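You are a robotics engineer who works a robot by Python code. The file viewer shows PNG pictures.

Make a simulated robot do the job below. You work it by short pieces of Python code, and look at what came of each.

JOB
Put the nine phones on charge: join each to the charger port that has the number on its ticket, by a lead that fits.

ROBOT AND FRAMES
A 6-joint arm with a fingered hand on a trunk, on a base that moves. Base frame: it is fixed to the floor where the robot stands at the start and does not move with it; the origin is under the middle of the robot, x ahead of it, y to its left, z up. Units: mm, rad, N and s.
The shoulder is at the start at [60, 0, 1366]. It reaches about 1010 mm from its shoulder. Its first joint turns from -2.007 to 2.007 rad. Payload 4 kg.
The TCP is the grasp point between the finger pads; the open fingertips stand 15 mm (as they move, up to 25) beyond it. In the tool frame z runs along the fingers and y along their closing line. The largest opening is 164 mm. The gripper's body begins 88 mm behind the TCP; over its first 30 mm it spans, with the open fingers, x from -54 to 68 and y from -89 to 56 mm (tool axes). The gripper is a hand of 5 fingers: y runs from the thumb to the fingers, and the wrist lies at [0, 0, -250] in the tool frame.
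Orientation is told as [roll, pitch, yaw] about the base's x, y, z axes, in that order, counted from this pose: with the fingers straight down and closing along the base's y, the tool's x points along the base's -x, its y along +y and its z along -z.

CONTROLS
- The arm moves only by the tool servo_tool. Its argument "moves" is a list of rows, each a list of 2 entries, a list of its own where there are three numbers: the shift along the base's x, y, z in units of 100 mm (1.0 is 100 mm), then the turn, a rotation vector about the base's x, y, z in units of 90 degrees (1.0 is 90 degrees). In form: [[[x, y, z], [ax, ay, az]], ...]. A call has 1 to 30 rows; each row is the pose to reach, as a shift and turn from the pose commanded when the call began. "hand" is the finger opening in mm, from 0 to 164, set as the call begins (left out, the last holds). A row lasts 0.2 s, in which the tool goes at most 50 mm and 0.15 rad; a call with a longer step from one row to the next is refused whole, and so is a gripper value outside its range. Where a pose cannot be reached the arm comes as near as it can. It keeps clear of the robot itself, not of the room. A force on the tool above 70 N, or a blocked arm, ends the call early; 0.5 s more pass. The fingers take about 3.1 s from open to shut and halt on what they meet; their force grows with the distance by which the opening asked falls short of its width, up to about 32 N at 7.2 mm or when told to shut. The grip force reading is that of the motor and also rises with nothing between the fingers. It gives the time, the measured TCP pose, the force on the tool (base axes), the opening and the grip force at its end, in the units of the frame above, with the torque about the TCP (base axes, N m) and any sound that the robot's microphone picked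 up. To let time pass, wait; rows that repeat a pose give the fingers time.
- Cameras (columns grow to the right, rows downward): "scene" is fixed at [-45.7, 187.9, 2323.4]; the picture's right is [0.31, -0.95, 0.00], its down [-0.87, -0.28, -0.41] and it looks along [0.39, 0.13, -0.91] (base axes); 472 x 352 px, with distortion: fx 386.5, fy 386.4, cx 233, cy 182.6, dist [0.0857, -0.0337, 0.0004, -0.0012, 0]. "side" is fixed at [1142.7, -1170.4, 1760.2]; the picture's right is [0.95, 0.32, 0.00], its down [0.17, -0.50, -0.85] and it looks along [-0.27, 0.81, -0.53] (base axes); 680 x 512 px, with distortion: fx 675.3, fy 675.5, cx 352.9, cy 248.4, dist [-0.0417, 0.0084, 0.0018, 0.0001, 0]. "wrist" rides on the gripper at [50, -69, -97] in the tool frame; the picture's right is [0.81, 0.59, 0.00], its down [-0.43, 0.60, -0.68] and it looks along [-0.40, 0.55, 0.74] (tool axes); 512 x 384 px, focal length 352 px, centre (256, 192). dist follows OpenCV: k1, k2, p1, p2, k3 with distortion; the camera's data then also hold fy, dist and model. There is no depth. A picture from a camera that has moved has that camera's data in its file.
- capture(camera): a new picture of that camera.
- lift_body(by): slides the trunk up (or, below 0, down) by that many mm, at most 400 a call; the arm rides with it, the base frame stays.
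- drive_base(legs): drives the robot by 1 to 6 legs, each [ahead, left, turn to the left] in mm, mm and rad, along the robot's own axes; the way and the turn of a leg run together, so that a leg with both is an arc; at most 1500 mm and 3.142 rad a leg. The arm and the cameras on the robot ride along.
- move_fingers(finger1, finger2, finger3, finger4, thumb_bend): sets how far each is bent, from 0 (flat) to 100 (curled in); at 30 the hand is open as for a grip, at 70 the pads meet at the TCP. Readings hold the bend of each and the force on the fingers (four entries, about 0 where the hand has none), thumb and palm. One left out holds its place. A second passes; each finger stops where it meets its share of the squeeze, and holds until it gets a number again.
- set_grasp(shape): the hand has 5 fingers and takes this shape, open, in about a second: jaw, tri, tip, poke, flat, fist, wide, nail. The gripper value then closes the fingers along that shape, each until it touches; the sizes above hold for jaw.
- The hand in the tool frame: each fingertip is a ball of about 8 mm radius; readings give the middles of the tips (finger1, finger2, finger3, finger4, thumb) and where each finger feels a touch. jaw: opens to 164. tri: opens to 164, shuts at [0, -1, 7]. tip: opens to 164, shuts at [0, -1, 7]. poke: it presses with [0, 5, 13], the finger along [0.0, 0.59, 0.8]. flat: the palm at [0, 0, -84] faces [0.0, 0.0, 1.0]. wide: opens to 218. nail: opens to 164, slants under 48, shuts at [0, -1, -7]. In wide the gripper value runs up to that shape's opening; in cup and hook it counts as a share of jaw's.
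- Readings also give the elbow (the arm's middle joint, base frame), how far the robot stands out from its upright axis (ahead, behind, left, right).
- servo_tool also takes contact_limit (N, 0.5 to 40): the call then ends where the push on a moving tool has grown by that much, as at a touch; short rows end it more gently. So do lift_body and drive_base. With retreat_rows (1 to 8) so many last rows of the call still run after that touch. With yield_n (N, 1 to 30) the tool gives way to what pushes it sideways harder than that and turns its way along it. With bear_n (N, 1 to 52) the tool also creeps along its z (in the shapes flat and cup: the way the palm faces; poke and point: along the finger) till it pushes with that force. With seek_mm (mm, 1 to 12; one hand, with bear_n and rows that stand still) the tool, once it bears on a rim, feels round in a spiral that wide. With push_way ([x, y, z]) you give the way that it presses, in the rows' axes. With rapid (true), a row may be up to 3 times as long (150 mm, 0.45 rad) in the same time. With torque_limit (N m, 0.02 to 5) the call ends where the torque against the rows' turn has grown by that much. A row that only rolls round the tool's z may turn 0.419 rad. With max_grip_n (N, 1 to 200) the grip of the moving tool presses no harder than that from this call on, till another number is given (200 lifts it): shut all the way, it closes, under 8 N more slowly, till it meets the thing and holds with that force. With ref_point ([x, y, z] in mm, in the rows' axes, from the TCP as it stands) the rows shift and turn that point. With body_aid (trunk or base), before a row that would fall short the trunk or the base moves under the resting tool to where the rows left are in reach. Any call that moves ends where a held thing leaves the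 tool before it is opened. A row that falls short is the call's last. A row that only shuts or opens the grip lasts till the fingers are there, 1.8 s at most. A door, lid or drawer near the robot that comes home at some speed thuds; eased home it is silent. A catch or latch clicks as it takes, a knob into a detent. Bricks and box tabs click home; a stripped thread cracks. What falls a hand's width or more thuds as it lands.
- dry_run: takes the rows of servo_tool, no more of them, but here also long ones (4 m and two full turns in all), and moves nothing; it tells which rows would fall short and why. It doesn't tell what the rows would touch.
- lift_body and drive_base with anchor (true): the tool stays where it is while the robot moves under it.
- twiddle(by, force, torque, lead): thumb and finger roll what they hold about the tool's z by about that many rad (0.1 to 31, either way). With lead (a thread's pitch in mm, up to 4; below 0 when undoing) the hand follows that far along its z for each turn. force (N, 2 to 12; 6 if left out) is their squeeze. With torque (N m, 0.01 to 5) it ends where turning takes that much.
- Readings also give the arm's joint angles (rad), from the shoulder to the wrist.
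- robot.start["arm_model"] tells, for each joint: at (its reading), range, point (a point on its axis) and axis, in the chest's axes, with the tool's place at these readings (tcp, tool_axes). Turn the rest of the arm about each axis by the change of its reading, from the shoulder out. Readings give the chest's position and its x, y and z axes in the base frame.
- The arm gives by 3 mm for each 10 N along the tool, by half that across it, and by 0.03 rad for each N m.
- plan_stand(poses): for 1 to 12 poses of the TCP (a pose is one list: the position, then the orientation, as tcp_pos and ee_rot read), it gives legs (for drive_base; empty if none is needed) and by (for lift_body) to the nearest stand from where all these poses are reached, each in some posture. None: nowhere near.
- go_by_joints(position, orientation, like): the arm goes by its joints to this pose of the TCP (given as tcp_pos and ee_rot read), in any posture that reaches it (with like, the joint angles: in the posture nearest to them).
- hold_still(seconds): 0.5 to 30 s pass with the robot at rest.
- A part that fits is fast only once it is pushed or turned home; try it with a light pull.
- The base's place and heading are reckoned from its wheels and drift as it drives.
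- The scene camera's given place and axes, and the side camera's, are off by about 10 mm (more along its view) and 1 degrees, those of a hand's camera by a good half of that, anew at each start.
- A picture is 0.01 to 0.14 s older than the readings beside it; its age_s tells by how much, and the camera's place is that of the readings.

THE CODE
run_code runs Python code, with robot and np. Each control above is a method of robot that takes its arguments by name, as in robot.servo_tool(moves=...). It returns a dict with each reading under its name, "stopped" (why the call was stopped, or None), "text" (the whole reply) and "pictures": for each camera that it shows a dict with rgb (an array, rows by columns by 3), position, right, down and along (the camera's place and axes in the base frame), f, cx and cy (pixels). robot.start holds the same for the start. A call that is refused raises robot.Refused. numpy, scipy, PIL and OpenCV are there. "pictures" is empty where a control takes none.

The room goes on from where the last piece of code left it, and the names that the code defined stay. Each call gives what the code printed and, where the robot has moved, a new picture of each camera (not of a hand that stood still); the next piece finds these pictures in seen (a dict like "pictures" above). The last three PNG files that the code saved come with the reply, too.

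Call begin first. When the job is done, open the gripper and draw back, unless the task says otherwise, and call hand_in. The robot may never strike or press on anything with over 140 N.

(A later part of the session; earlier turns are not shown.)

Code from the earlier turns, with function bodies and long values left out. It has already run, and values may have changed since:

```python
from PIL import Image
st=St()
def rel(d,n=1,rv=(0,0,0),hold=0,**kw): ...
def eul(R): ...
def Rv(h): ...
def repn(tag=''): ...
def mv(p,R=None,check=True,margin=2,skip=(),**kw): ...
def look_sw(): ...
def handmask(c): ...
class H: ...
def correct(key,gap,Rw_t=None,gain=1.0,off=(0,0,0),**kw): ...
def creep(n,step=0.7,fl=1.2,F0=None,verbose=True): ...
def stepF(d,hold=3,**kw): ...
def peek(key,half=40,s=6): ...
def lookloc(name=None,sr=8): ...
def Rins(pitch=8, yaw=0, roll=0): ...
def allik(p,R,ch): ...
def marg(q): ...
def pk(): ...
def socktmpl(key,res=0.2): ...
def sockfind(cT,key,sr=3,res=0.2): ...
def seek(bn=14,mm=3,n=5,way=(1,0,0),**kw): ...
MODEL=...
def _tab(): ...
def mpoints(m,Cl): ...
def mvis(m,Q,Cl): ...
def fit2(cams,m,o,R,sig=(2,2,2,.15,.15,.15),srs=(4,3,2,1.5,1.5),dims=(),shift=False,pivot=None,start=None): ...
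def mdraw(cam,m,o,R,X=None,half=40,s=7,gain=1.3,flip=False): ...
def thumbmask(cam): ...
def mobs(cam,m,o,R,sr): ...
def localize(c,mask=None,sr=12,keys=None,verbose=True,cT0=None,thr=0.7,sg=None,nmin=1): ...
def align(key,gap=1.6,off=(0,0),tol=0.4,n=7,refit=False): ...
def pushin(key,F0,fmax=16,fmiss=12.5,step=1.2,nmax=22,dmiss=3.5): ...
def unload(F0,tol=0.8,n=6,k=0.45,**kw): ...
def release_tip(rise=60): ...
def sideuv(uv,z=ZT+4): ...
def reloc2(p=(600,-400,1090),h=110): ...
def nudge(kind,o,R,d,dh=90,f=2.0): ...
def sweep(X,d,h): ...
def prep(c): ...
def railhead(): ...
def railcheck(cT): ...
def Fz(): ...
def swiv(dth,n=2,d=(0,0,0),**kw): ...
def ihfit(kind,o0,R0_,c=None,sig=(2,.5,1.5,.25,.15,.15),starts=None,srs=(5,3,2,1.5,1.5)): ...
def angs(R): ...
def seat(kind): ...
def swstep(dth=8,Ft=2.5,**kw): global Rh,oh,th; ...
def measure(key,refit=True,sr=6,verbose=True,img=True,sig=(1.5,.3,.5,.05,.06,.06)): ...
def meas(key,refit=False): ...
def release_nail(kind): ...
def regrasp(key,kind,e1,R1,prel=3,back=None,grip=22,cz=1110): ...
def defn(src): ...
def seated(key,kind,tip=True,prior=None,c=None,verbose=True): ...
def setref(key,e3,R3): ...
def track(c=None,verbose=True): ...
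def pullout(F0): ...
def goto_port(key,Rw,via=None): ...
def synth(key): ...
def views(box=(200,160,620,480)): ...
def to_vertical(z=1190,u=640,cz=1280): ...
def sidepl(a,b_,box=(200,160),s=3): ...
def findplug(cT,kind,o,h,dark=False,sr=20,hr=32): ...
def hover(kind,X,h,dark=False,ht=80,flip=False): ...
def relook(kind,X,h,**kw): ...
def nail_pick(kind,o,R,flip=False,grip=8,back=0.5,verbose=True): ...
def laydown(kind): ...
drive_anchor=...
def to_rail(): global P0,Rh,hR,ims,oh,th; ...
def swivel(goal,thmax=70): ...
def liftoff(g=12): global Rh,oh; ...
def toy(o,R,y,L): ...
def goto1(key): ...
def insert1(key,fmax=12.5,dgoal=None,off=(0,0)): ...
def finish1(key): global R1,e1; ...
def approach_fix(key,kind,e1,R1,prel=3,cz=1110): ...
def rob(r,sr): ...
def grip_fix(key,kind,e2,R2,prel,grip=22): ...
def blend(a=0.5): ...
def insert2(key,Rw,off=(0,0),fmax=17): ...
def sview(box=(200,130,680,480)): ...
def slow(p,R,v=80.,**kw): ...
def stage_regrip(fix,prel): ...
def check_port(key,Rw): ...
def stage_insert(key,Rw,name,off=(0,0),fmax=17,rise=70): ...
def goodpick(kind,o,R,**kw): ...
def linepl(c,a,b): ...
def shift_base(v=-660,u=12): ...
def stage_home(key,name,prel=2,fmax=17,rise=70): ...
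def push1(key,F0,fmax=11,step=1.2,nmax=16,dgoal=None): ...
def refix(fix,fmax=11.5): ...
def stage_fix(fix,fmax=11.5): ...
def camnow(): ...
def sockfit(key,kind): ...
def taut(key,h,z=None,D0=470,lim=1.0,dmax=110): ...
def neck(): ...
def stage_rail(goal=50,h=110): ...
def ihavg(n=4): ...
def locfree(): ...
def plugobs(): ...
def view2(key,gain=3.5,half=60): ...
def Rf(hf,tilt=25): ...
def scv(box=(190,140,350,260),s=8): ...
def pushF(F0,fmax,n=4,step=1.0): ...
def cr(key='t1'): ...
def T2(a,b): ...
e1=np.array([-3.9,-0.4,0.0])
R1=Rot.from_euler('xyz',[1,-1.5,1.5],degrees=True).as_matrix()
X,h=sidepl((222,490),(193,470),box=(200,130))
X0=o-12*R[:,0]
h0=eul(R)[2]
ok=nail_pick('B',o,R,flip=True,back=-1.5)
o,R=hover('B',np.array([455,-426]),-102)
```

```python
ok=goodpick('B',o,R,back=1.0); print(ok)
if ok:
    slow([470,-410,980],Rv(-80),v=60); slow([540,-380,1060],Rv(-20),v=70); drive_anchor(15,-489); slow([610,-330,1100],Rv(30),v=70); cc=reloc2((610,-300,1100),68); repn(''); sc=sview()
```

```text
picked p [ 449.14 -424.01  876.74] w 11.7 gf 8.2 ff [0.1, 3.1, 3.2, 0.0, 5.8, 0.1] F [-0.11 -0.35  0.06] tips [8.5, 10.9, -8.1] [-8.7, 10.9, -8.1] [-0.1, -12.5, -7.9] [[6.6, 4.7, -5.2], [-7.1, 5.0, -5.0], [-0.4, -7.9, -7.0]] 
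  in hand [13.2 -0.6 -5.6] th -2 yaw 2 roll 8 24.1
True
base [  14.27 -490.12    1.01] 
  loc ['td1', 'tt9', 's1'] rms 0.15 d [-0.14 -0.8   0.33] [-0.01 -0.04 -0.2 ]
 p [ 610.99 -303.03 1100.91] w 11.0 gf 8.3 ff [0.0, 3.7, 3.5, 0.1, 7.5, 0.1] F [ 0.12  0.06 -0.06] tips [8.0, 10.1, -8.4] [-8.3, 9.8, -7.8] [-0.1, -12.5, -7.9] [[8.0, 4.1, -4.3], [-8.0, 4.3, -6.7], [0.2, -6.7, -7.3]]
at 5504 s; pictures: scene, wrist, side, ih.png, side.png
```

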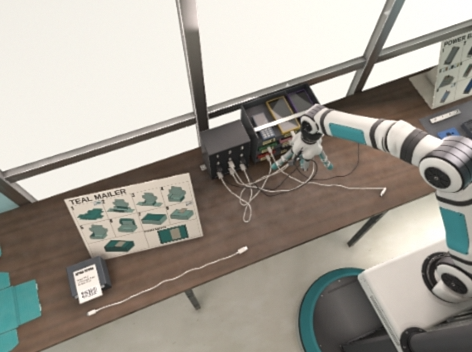

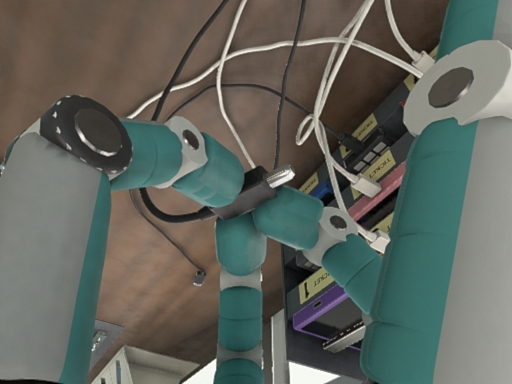

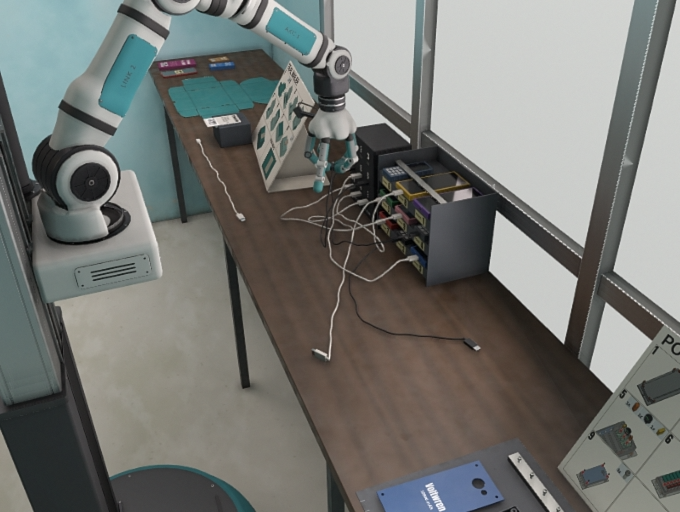

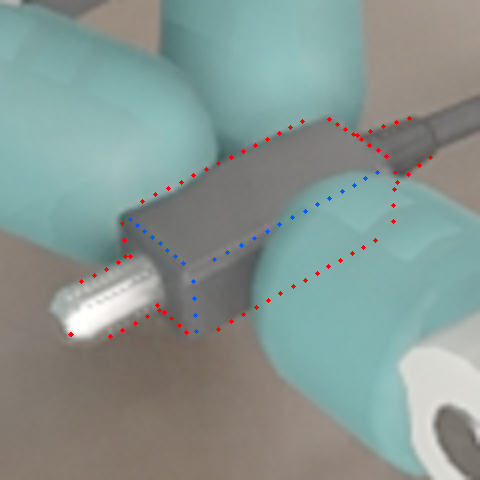

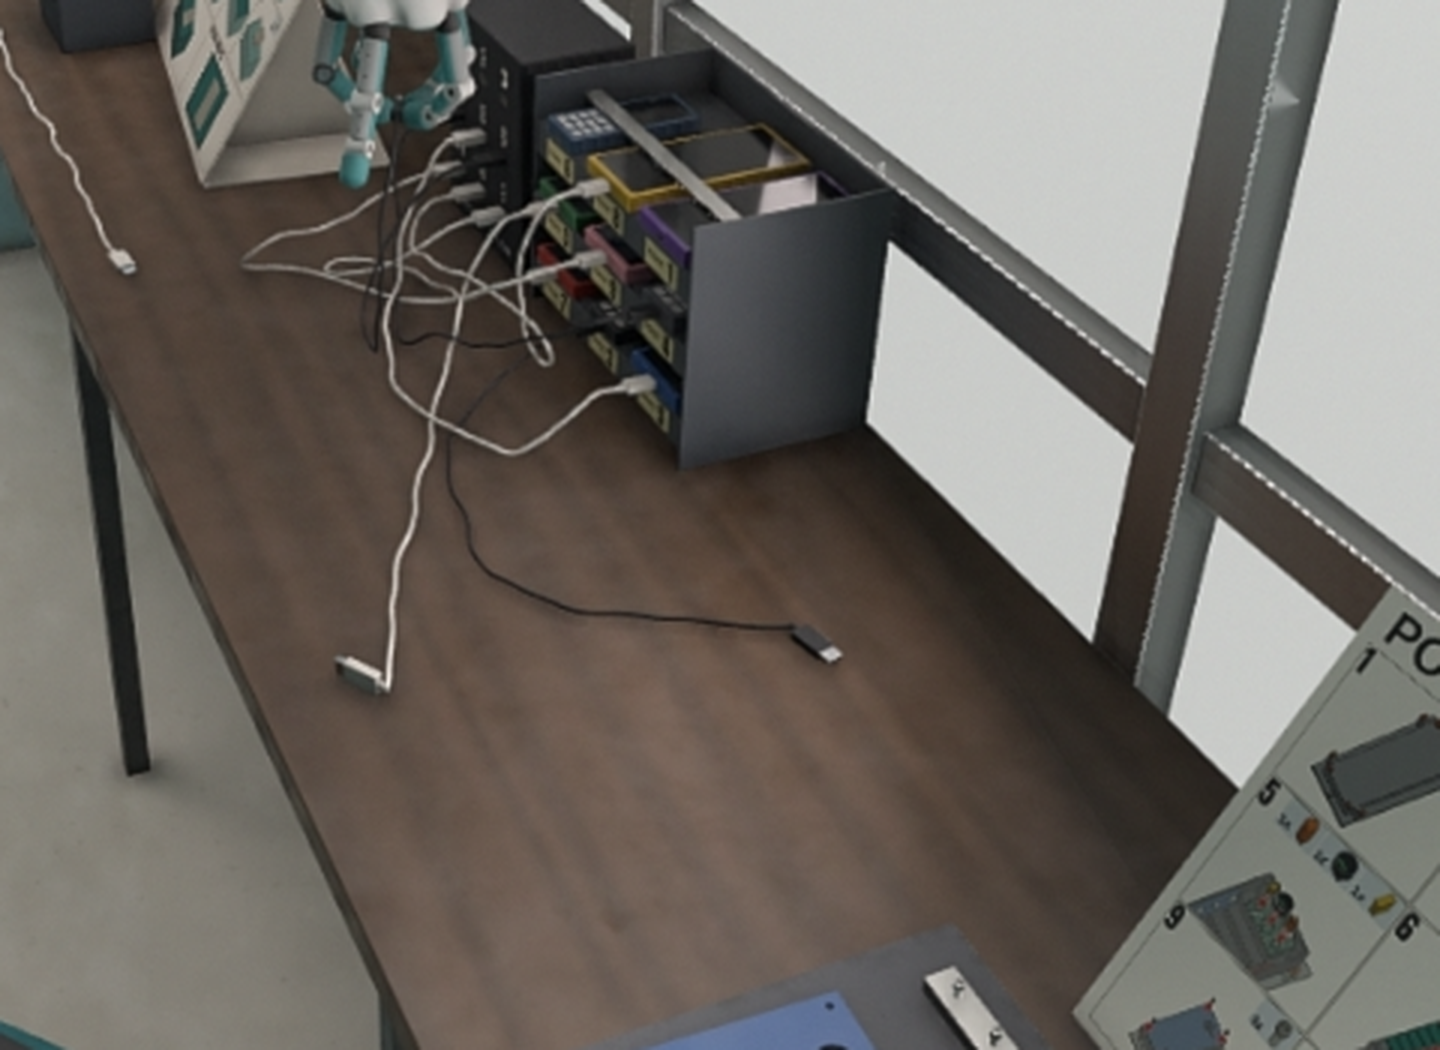

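```python
mv([640,-420,1105],Rv(10)); to_rail(); swivel(50); liftoff(); ihbest(10); sc=sview()
```

```text
over rail [13.8 -0.2 -4.3] th 1 yaw -2 roll 5 27.6
seated p [ 777.07 -493.07 1064.01] w 12.2 gf 3.9 ff [0.0, 1.6, 2.1, 0.0, 4.9, 0.1] F [0.06 1.04 4.01] tips [8.0, 10.1, -8.4] [-7.8, 9.7, -9.3] [-0.1, -12.5, -7.9] [[8.1, 4.5, -8.2], [-8.3, 3.0, -9.0], [-0.4, -6.8, -7.0]] 
   [13.1  0.8 -5. ] th 6 yaw -5 roll -1 31.6
8 | th 9 yaw -4 roll 1 cen [ 1.1  0.5 -7. ] sc 36.5 w 11.3 ff [0.0, 1.4, 1.4, 0.0, 2.9] F [ 0.1 -0.2  0.9] b 20.0
16 | th 15 yaw -4 roll 1 cen [ 1.4  0.4 -7.7] sc 35.2 w 11.4 ff [0.0, 1.7, 1.7, 0.1, 3.3] F [0.4 0.2 1.4] b 20.0
24 | th 19 yaw -4 roll -3 cen [ 1.9  0.2 -8.2] sc 32.3 w 11.3 ff [0.0, 1.5, 1.7, 0.0, 3.3] F [0.4 0.1 1.6] b 20.0
32 | th 24 yaw -3 roll 3 cen [ 2.4 -0.1 -8.3] sc 33.6 w 11.0 ff [0.0, 2.1, 2.2, 0.0, 3.1] F [ 0.1 -0.4  1.2] b 20.0
40 | th 29 yaw 0 roll 7 cen [ 3.5 -0.2 -9.7] sc 38.3 w 11.1 ff [0.1, 1.5, 1.4, 0.1, 2.1] F [ 0.  -0.   0.3] b 20.0
48 | th 33 yaw 2 roll 16 cen [ 3.4  0.2 -8.6] sc 33.7 w 9.4 ff [0.0, 3.3, 2.4, 0.0, 3.9] F [-0.   0.1  0.6] b 27.0
56 | th 44 yaw 1 roll -14 cen [ 4.2  0.6 -8.3] sc 31.9 w 9.3 ff [0.0, 3.5, 0.1, 0.1, 2.9] F [-0.   0.7  1.7] b 22.0
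64 | th 51 yaw 3 roll -15 cen [ 4.8  1.3 -8.1] sc 36.2 w 8.4 ff [0.0, 4.1, 0.0, 0.0, 3.8] F [0.  0.7 1.4] b 26.0
off p [ 736.48 -494.58 1077.21] w 6.8 gf 8.4 ff [0.1, 6.2, 2.5, 0.0, 5.9, 0.0] F [-0.44  0.09  0.02] tips [7.6, 9.6, -8.3] [-5.4, 6.3, -9.2] [0.6, -10.7, -8.7] [[5.2, 4.8, -6.8], [0.4, 6.4, -10.5], [1.0, -5.6, -8.8]] 
   [11.6  0.5  1.8] th 52 yaw 5 roll -16 33.6
   38.2 [11.1  1.4  3.2] th 52 yaw 6 roll -16 [[-11.7, -2.6, 0.9], [-14.9, 8.3, 1.8]]
   38.1 [11.1  1.3  3.1] th 52 yaw 6 roll -15 [[-11.7, -2.6, 0.8], [-14.8, 8.3, 1.6]]
   38.1 [11.1  1.4  3.1] th 52 yaw 6 roll -15 [[-11.7, -2.6, 0.9], [-14.8, 8.3, 1.7]]
   38.0 [11.1  1.3  3.1] th 52 yaw 6 roll -15 [[-11.7, -2.6, 0.8], [-14.8, 8.3, 1.6]]
   37.8 [11.1  1.3  3.1] th 52 yaw 6 roll -15 [[-11.7, -2.6, 0.8], [-14.8, 8.3, 1.6]]
at 5533 s; pictures: scene, wrist, side, ih.png, ih2.png, side.png
```

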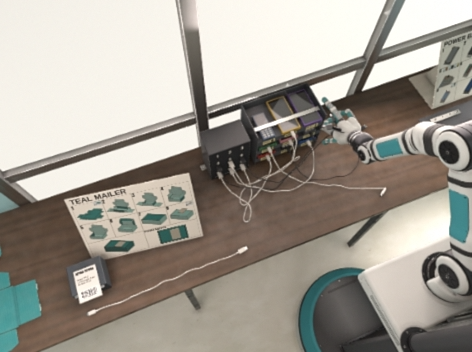

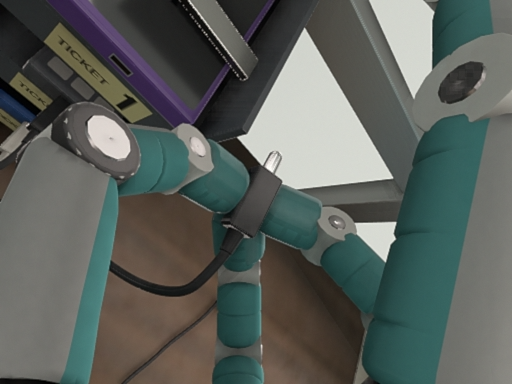

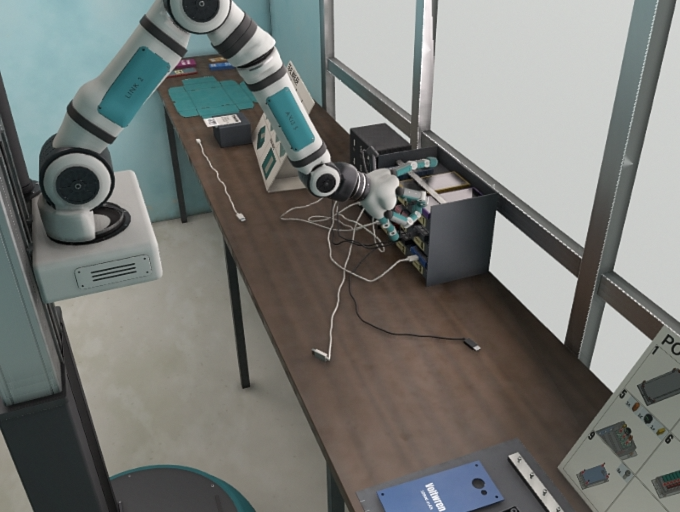

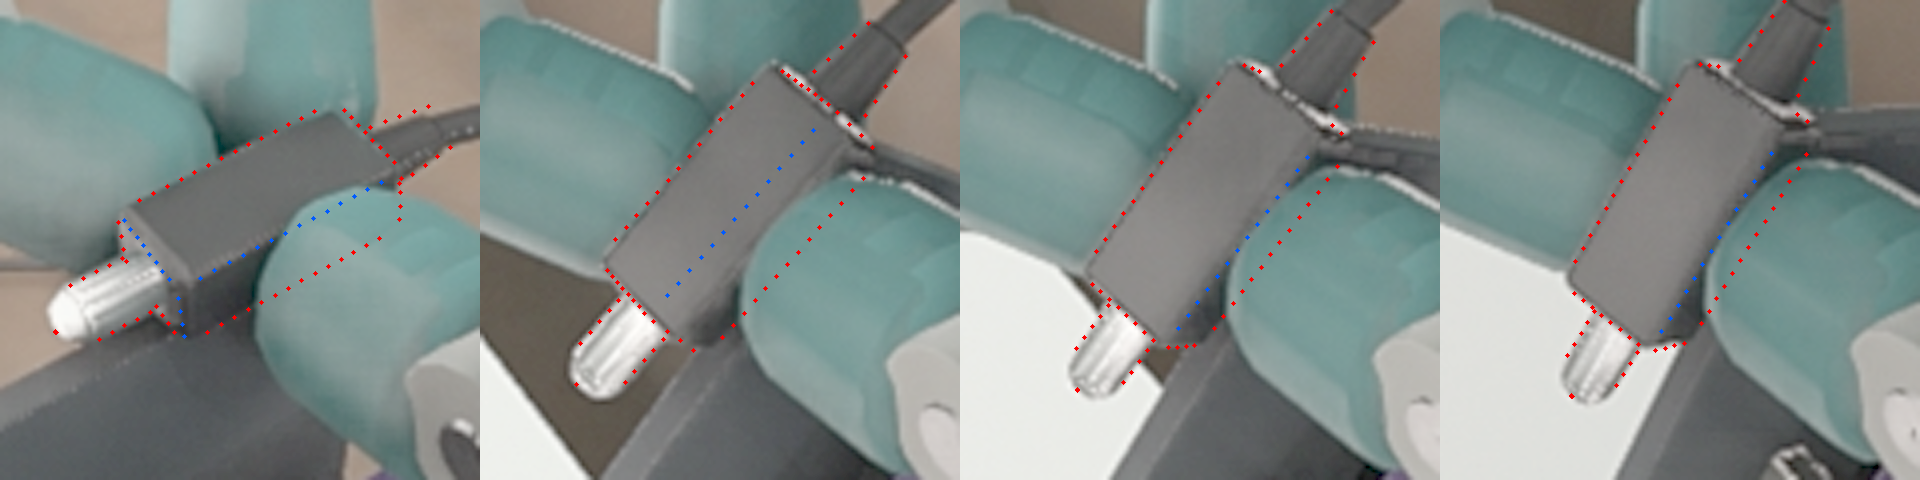

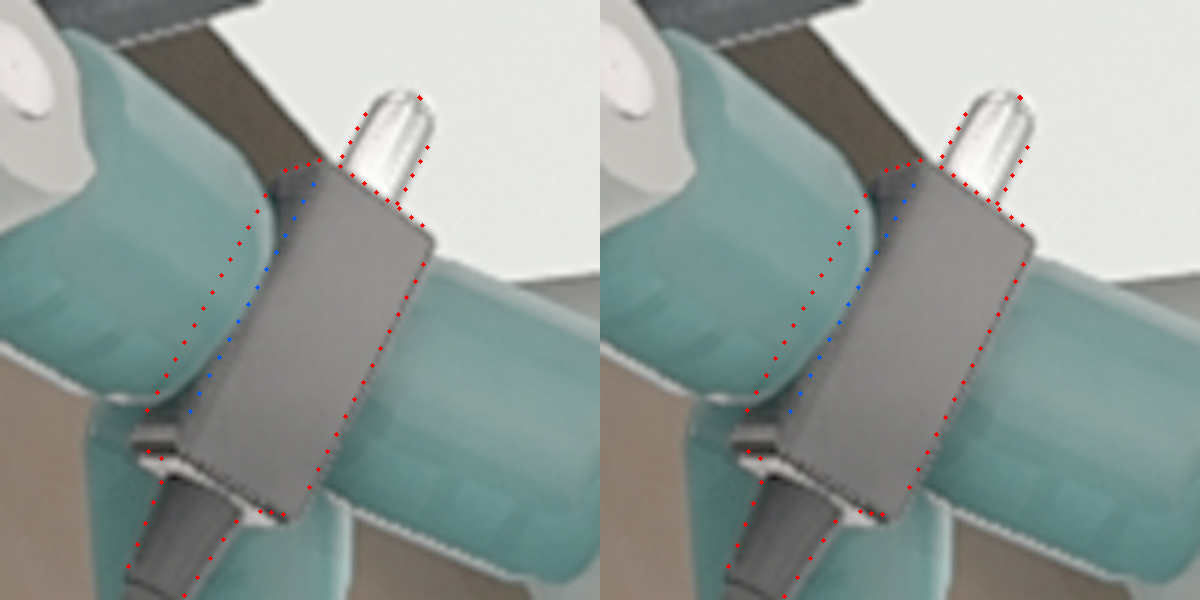

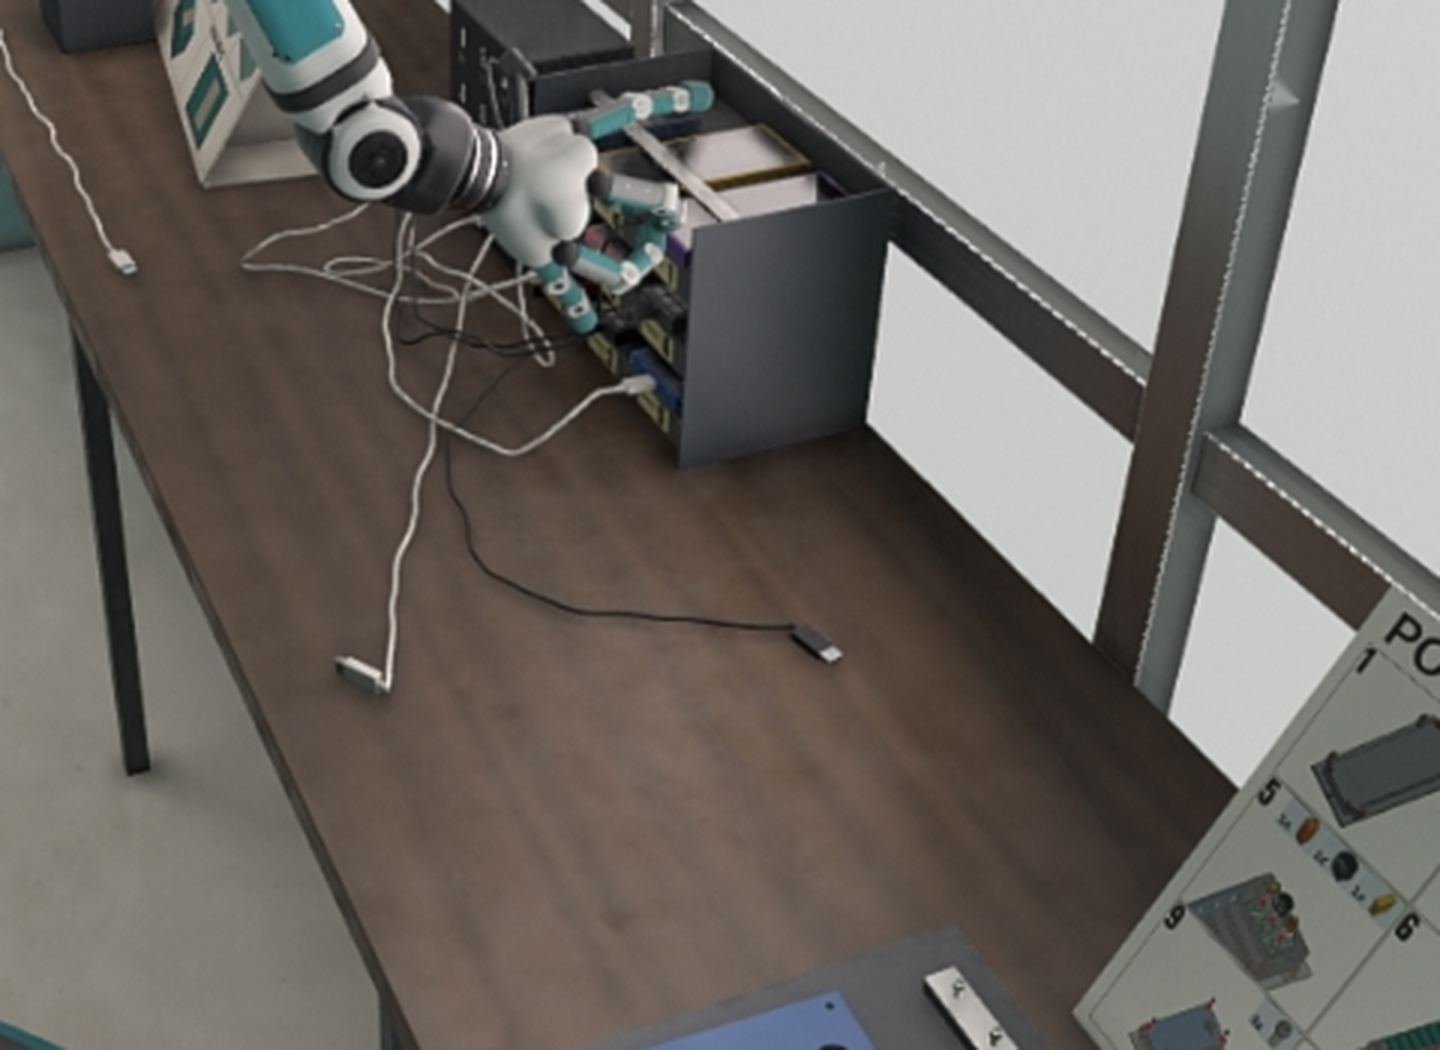

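```python
raycorr(1.2); goto2('t6'); ihbest(10); raycorr(1.2); measure('t6',refit=False,sr=4,img=False); view2('t6',3.0); repn('')
```

```text
raycorr 2.38 -3.0 [12.3 -0.3  1. ]
  clear (5.3, 'rack', 'finger2.2')
  loc ['t6', 'td6', 'pd9', 'tt6', 's6'] rms 0.17 d [ 1.41  2.48 -0.05] [-0.03  0.02  0.12]
  tip-socket [-17.73   0.76   2.53] eul [ 0.04  0.32 -0.18]
   34.3 [12.   0.3  1.9] th 54 yaw 9 roll -14 [[-10.7, -3.3, -0.9], [-13.0, 8.2, -1.2]]
   34.1 [12.1  0.1  1.7] th 55 yaw 8 roll -14 [[-10.6, -3.5, -1.3], [-12.9, 8.0, -1.6]]
   34.0 [11.6  0.9  2.9] th 57 yaw 7 roll -15 [[-11.1, -3.1, -0.5], [-13.7, 8.4, -0.8]]
   33.7 [12.1  0.1  1.7] th 54 yaw 9 roll -14 [[-10.6, -3.5, -1.3], [-12.9, 8.0, -1.6]]
   33.7 [12.1  0.   1.7] th 54 yaw 9 roll -14 [[-10.6, -3.5, -1.3], [-12.9, 8.0, -1.6]]
  raycorr 2.4 -3.0 [13.2 -1.4 -0.3]
  loc ['td6', 'pd9', 'tt6'] rms 0.12 d [0.1  0.08 0.2 ] [-0.05  0.06  0.1 ]
  tip-socket [-17.98   2.1    4.21] eul [1.91 1.44 3.57]
 p [ 730.17 -248.59 1027.51] w 5.8 gf 8.2 ff [0.0, 6.1, 1.3, 0.0, 6.9, 0.0] F [-0.07  0.28  0.21] tips [7.3, 11.4, -7.8] [-5.0, 5.8, -9.1] [-0.1, -9.3, -8.3] [[6.0, 5.3, -5.9], [-0.2, 3.7, -12.4], [1.2, -4.6, -7.9]]
at 5543 s; pictures: scene, wrist, side, ih2.png, ih.png
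```

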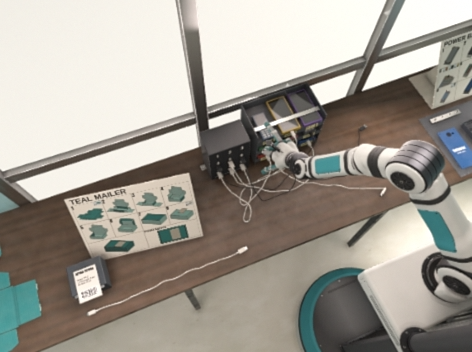

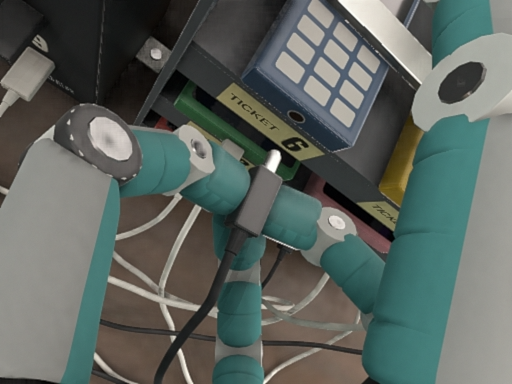

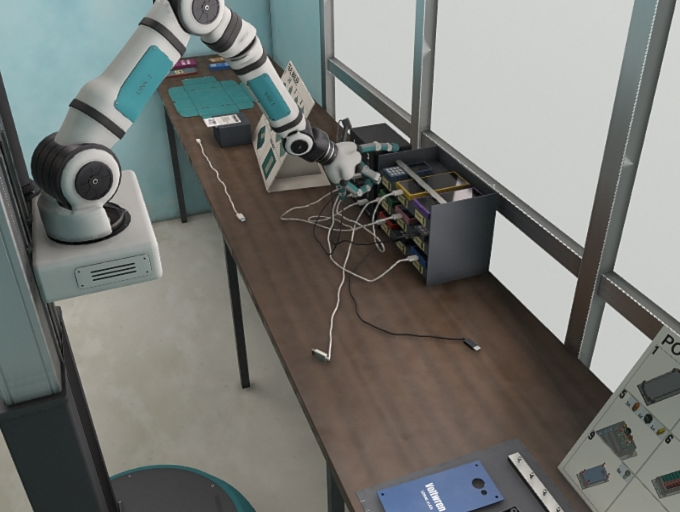

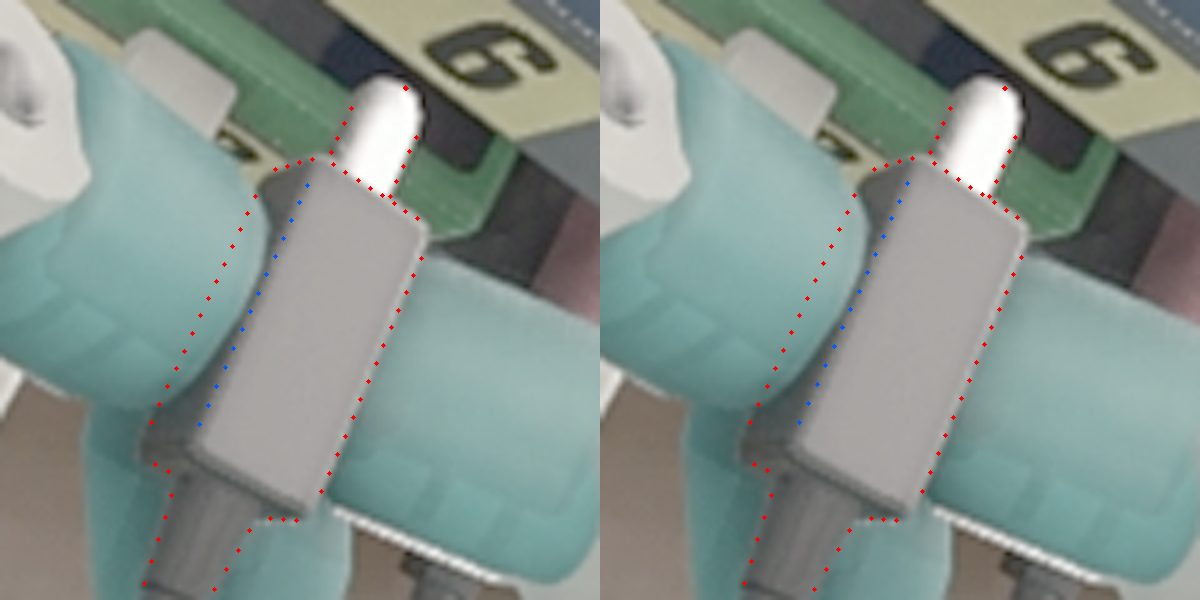

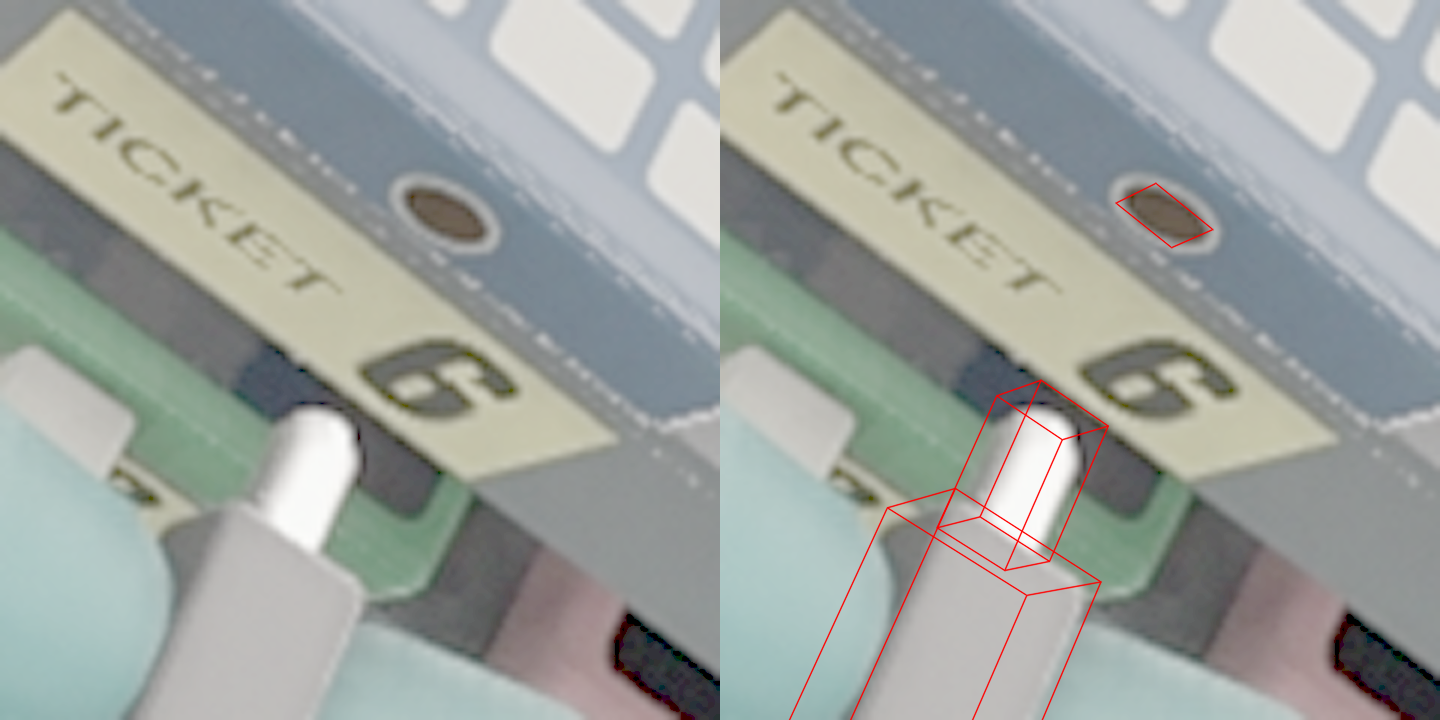

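```python
line2('t6'); a=np.array(Image.open('ih.png')); Image.fromarray(a).save('ih2.png'); measure('t6',refit=False,sr=4,img=False,verbose=False)
e,F=push4('t6',H.F0,fmax=4.5,gain=2.0); repn('')
```

```text
loc ['tt6', 's6'] rms 0.11 d [ 0.93  0.75 -0.58] [ 0.01 -0.02 -0.  ]
  tip-socket [-6.92  1.22  0.39] eul [0.2  0.18 0.2 ]
   align [[-3.6, 0.5, 0.5], [-1.9, 0.2, 0.1]]
 p [ 748.66 -251.13 1022.51] w 5.9 gf 8.0 ff [0.0, 6.4, 1.7, 0.0, 7.1, 0.0] F [-0.08 -0.07 -0.31] tips [7.3, 11.4, -7.8] [-5.0, 5.8, -9.1] [-0.1, -9.3, -8.3] [[6.2, 5.4, -6.6], [0.2, 5.1, -13.4], [1.0, -4.4, -8.0]] 
   push -1.1,-0.4,-0.2|0.1,0.3,0.4  0.2,-0.6,-1.7|-0.1,0.2,-0.1  -0.4,0.5,0.3|-0.0,0.1,0.1  1.6,0.0,0.4|0.4,0.1,0.6  1.5,-0.0,0.3|-0.2,0.3,0.9  2.0,0.2,0.2|-0.9,0.3,0.4  2.6,0.1,0.9|-1.9,-0.2,0.5  3.4,0.7,0.1|-3.0,0.3,0.6  4.0,0.7,0.1|-3.4,0.5,0.5  3.9,0.4,0.6|-3.9,-0.0,0.3  4.1,0.3,0.4|-4.2,0.5,0.4  4.8,-1.4,0.2|-5.3,0.9,0.6
 p [ 755.34 -251.11 1022.11] w 6.2 gf 12.0 ff [0.0, 10.4, 3.0, 0.0, 12.3, 0.0] F [-5.43  0.78  0.25] tips [5.6, 10.2, -7.6] [-4.6, 5.8, -9.6] [-0.1, -9.3, -8.3] [[5.0, 6.0, -8.0], [-0.4, 3.9, -13.6], [0.8, -5.2, -8.8]]
at 5559 s; pictures: scene, wrist, side, ih2.png, ih.png
```

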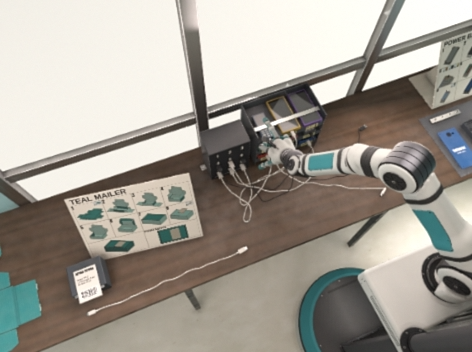

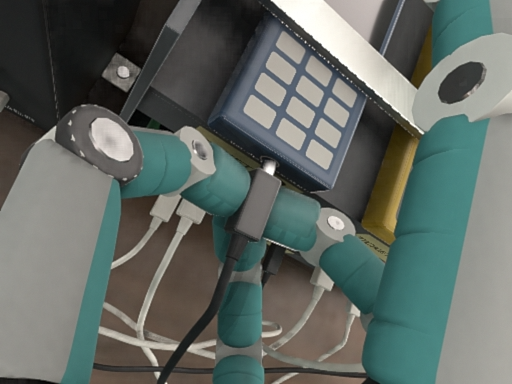

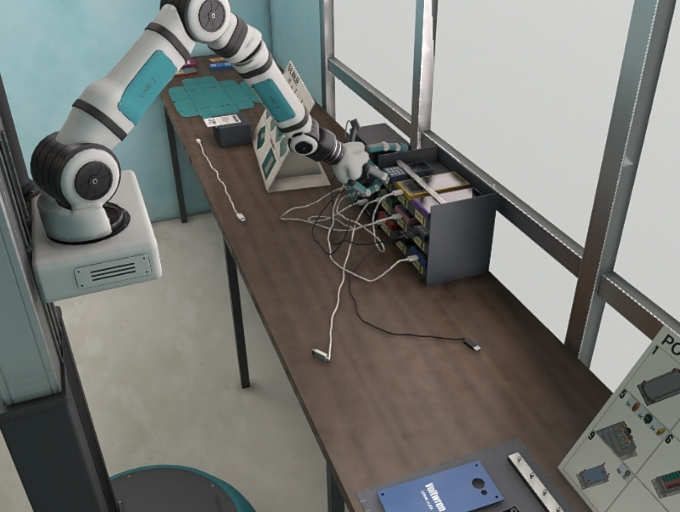

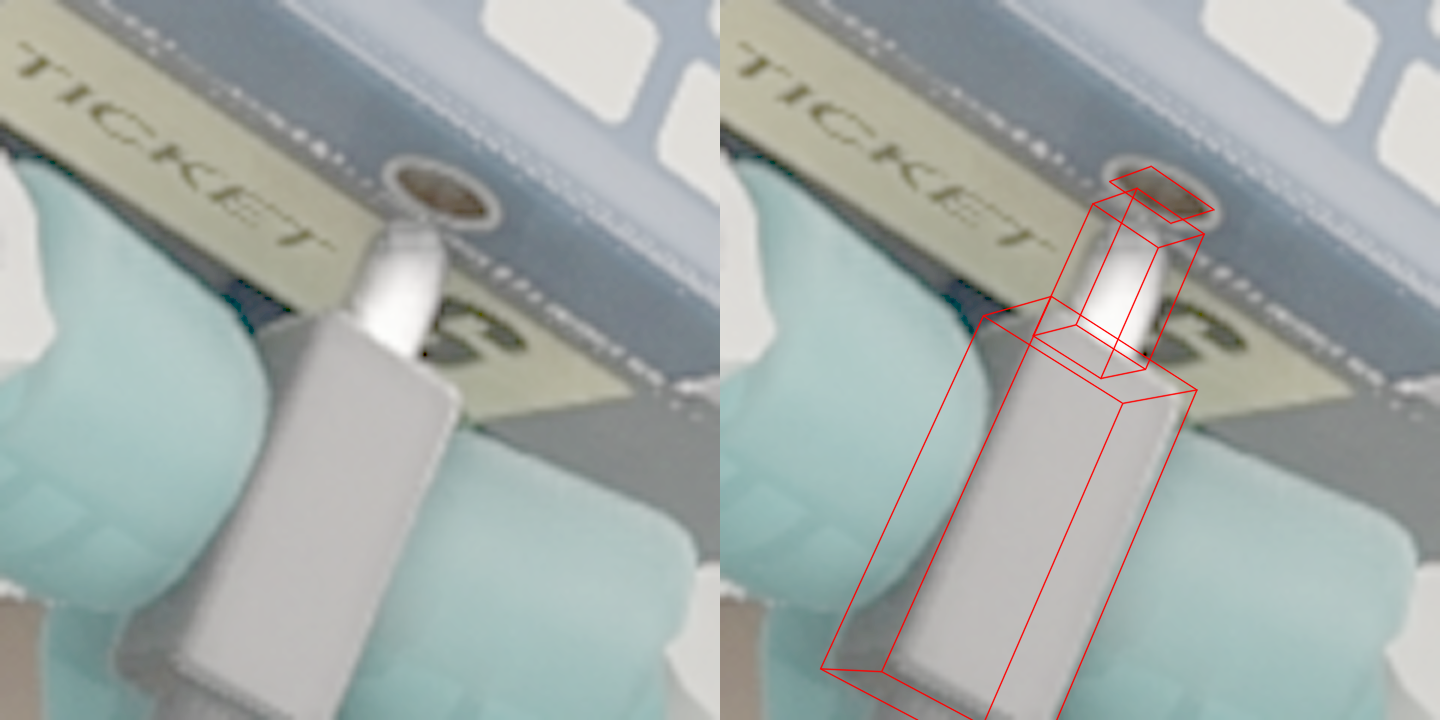

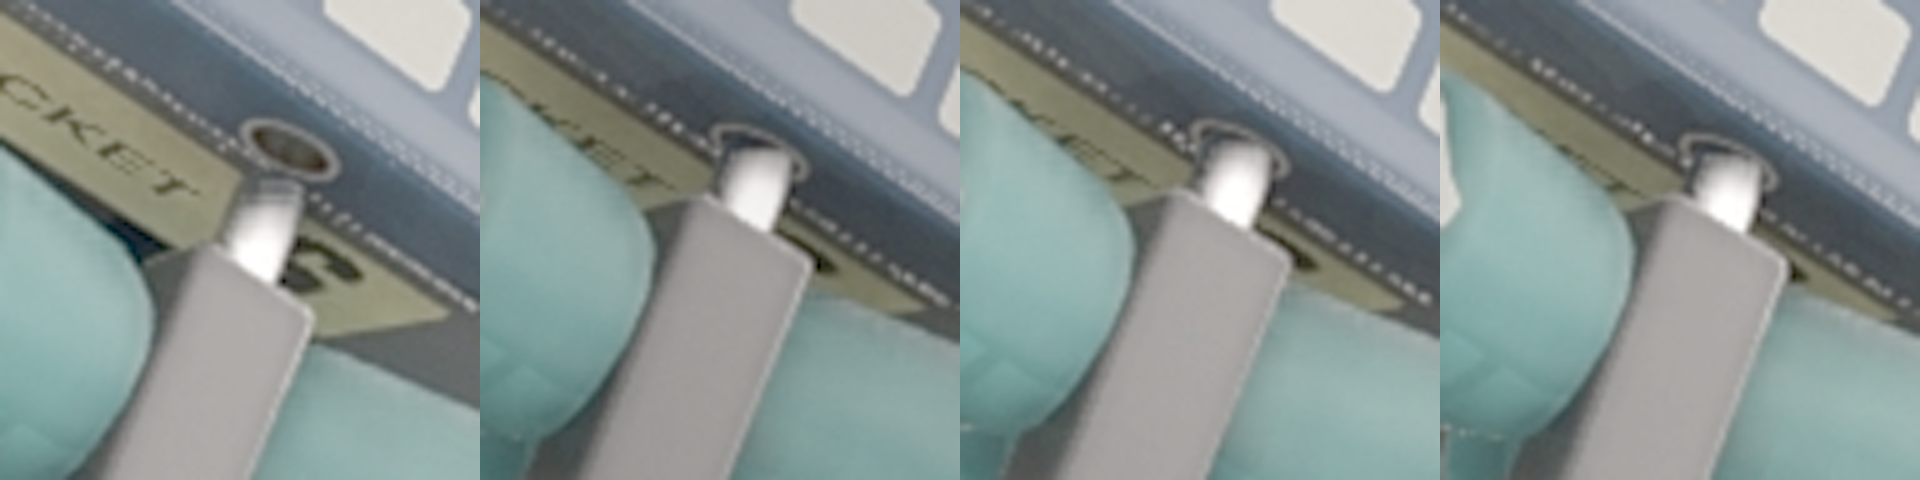

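```python
im0=sockfit('t6','B'); pushF(H.F0,8,n=4); im1=sockfit('t6','B'); Image.fromarray(np.hstack([im0,im1])).save('ih.png'); repn('')
```

```text
fit [-6.3 -1.   0.2] [ 1.5 -1.2  3.6] 24.1 False
    [-6.2  0.6  0.5] [ 755.7 -250.1 1023. ]
    [-7.   0.1  0.5] [ 756.1 -249.9 1023.1]
    [-8.2  0.4  0.1] [ 757.  -251.  1021.5]
  fit [-5.7 -0.4 -0.3] [ 2.  -5.5  3. ] 26.0 False
 p [ 756.97 -251.   1021.51] w 6.8 gf 11.7 ff [0.0, 11.8, 3.3, 0.0, 12.8, 0.0] F [-8.29  0.36 -0.22] tips [6.8, 11.0, -8.9] [-4.6, 5.8, -9.6] [-0.1, -9.0, -10.5] [[4.5, 5.3, -7.8], [-0.3, 4.4, -12.5], [0.6, -4.2, -10.2]]
at 5562 s; pictures: scene, wrist, side, ih.png
```

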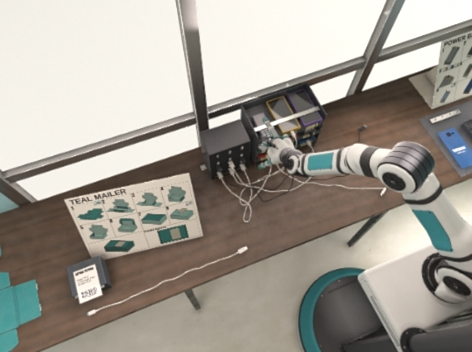

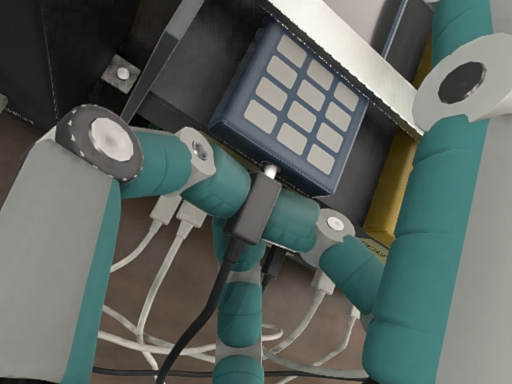

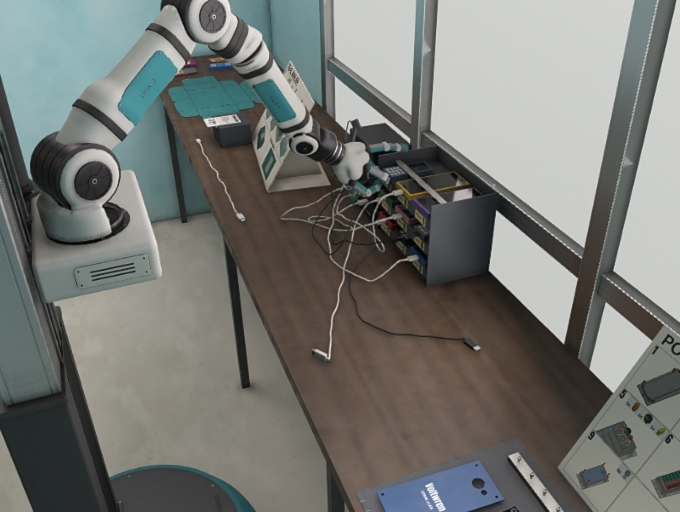

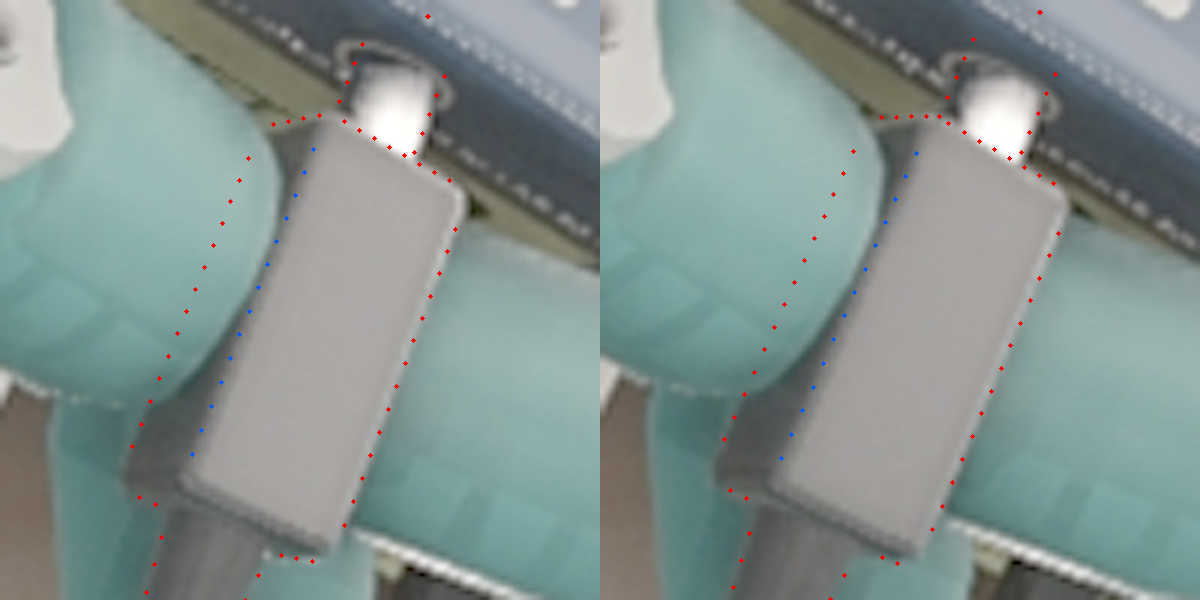

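```python
rel([0,0,0.4],1,hold=3); pushF(H.F0,10.3,n=4); im1=sockfit('t6','B'); Image.fromarray(im1).save('ih.png'); repn('')
```

```text
[-8.5  0.2 -0.3] [ 757.3 -251.2 1021.3]
    [-10.2   0.6  -0.2] [ 758.4 -251.  1022.7]
    [-10.8  -0.4  -0.5] [ 758.4 -251.6 1021.5]
  fit [-3.1  0.3 -0.4] [ 1.4 -6.9  3.7] 30.4 False
 p [ 758.39 -251.63 1021.51] w 6.1 gf 11.6 ff [0.0, 12.0, 3.9, 0.1, 12.2, 0.1] F [-10.9   -0.5   -0.79] tips [6.8, 11.0, -8.9] [-4.6, 5.8, -9.6] [0.7, -8.2, -9.2] [[5.5, 5.7, -8.5], [-1.4, 4.4, -13.1], [0.9, -3.8, -8.6]]
at 5565 s; pictures: scene, wrist, side, ih.png
```

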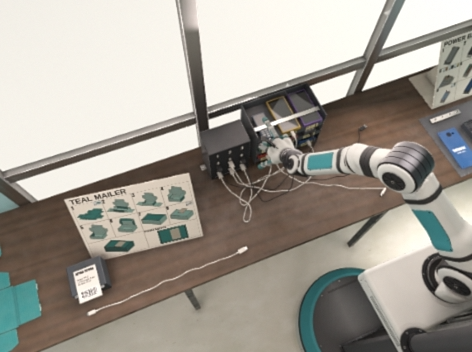

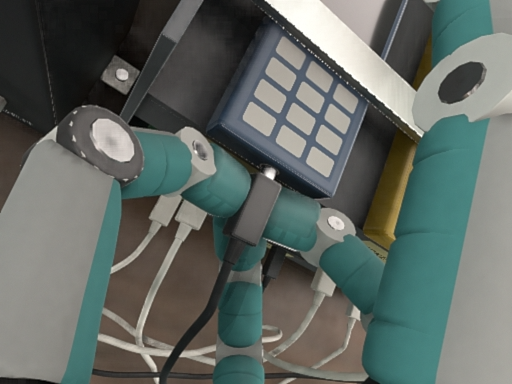

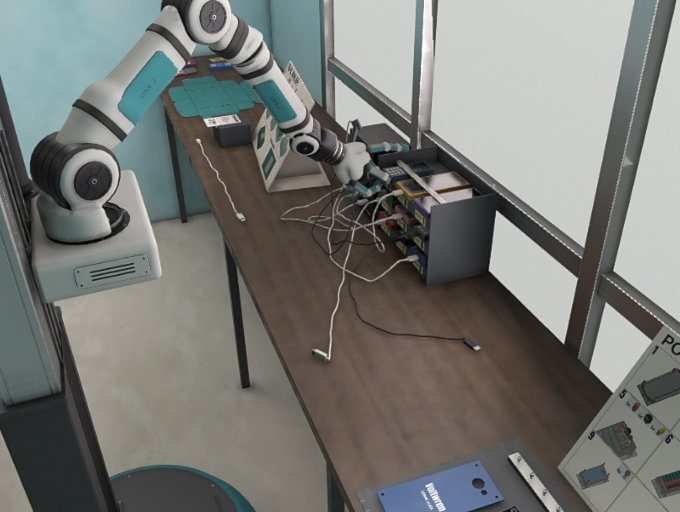

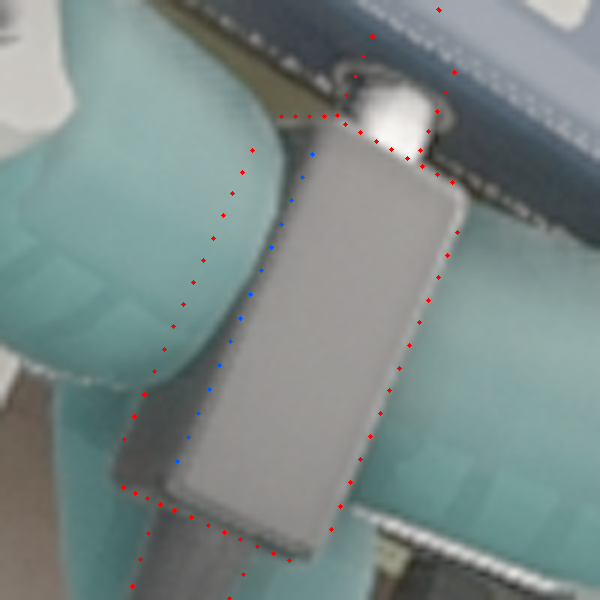

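```python
finish2('t6',fmax=5); print(e1,eul(R1)); sc=sview()
```

```text
unload [-0.5 -0.1  0.2]
  fit [-1.5 -0.7  0.6] [-1.3 -8.1  6. ] 25.7 False
  fit [-3.8 -1.  -0.1] [-0.8  6.5 -0.8] 41.8 False
  fit [-3.1 -0.4  0.3] [-0.1  0.7  2. ] 51.6 False
[-3.15 -0.42  0.28] [-0.07  0.68  1.97]
at 5577 s; pictures: scene, wrist, side, ih.png, side.png
```

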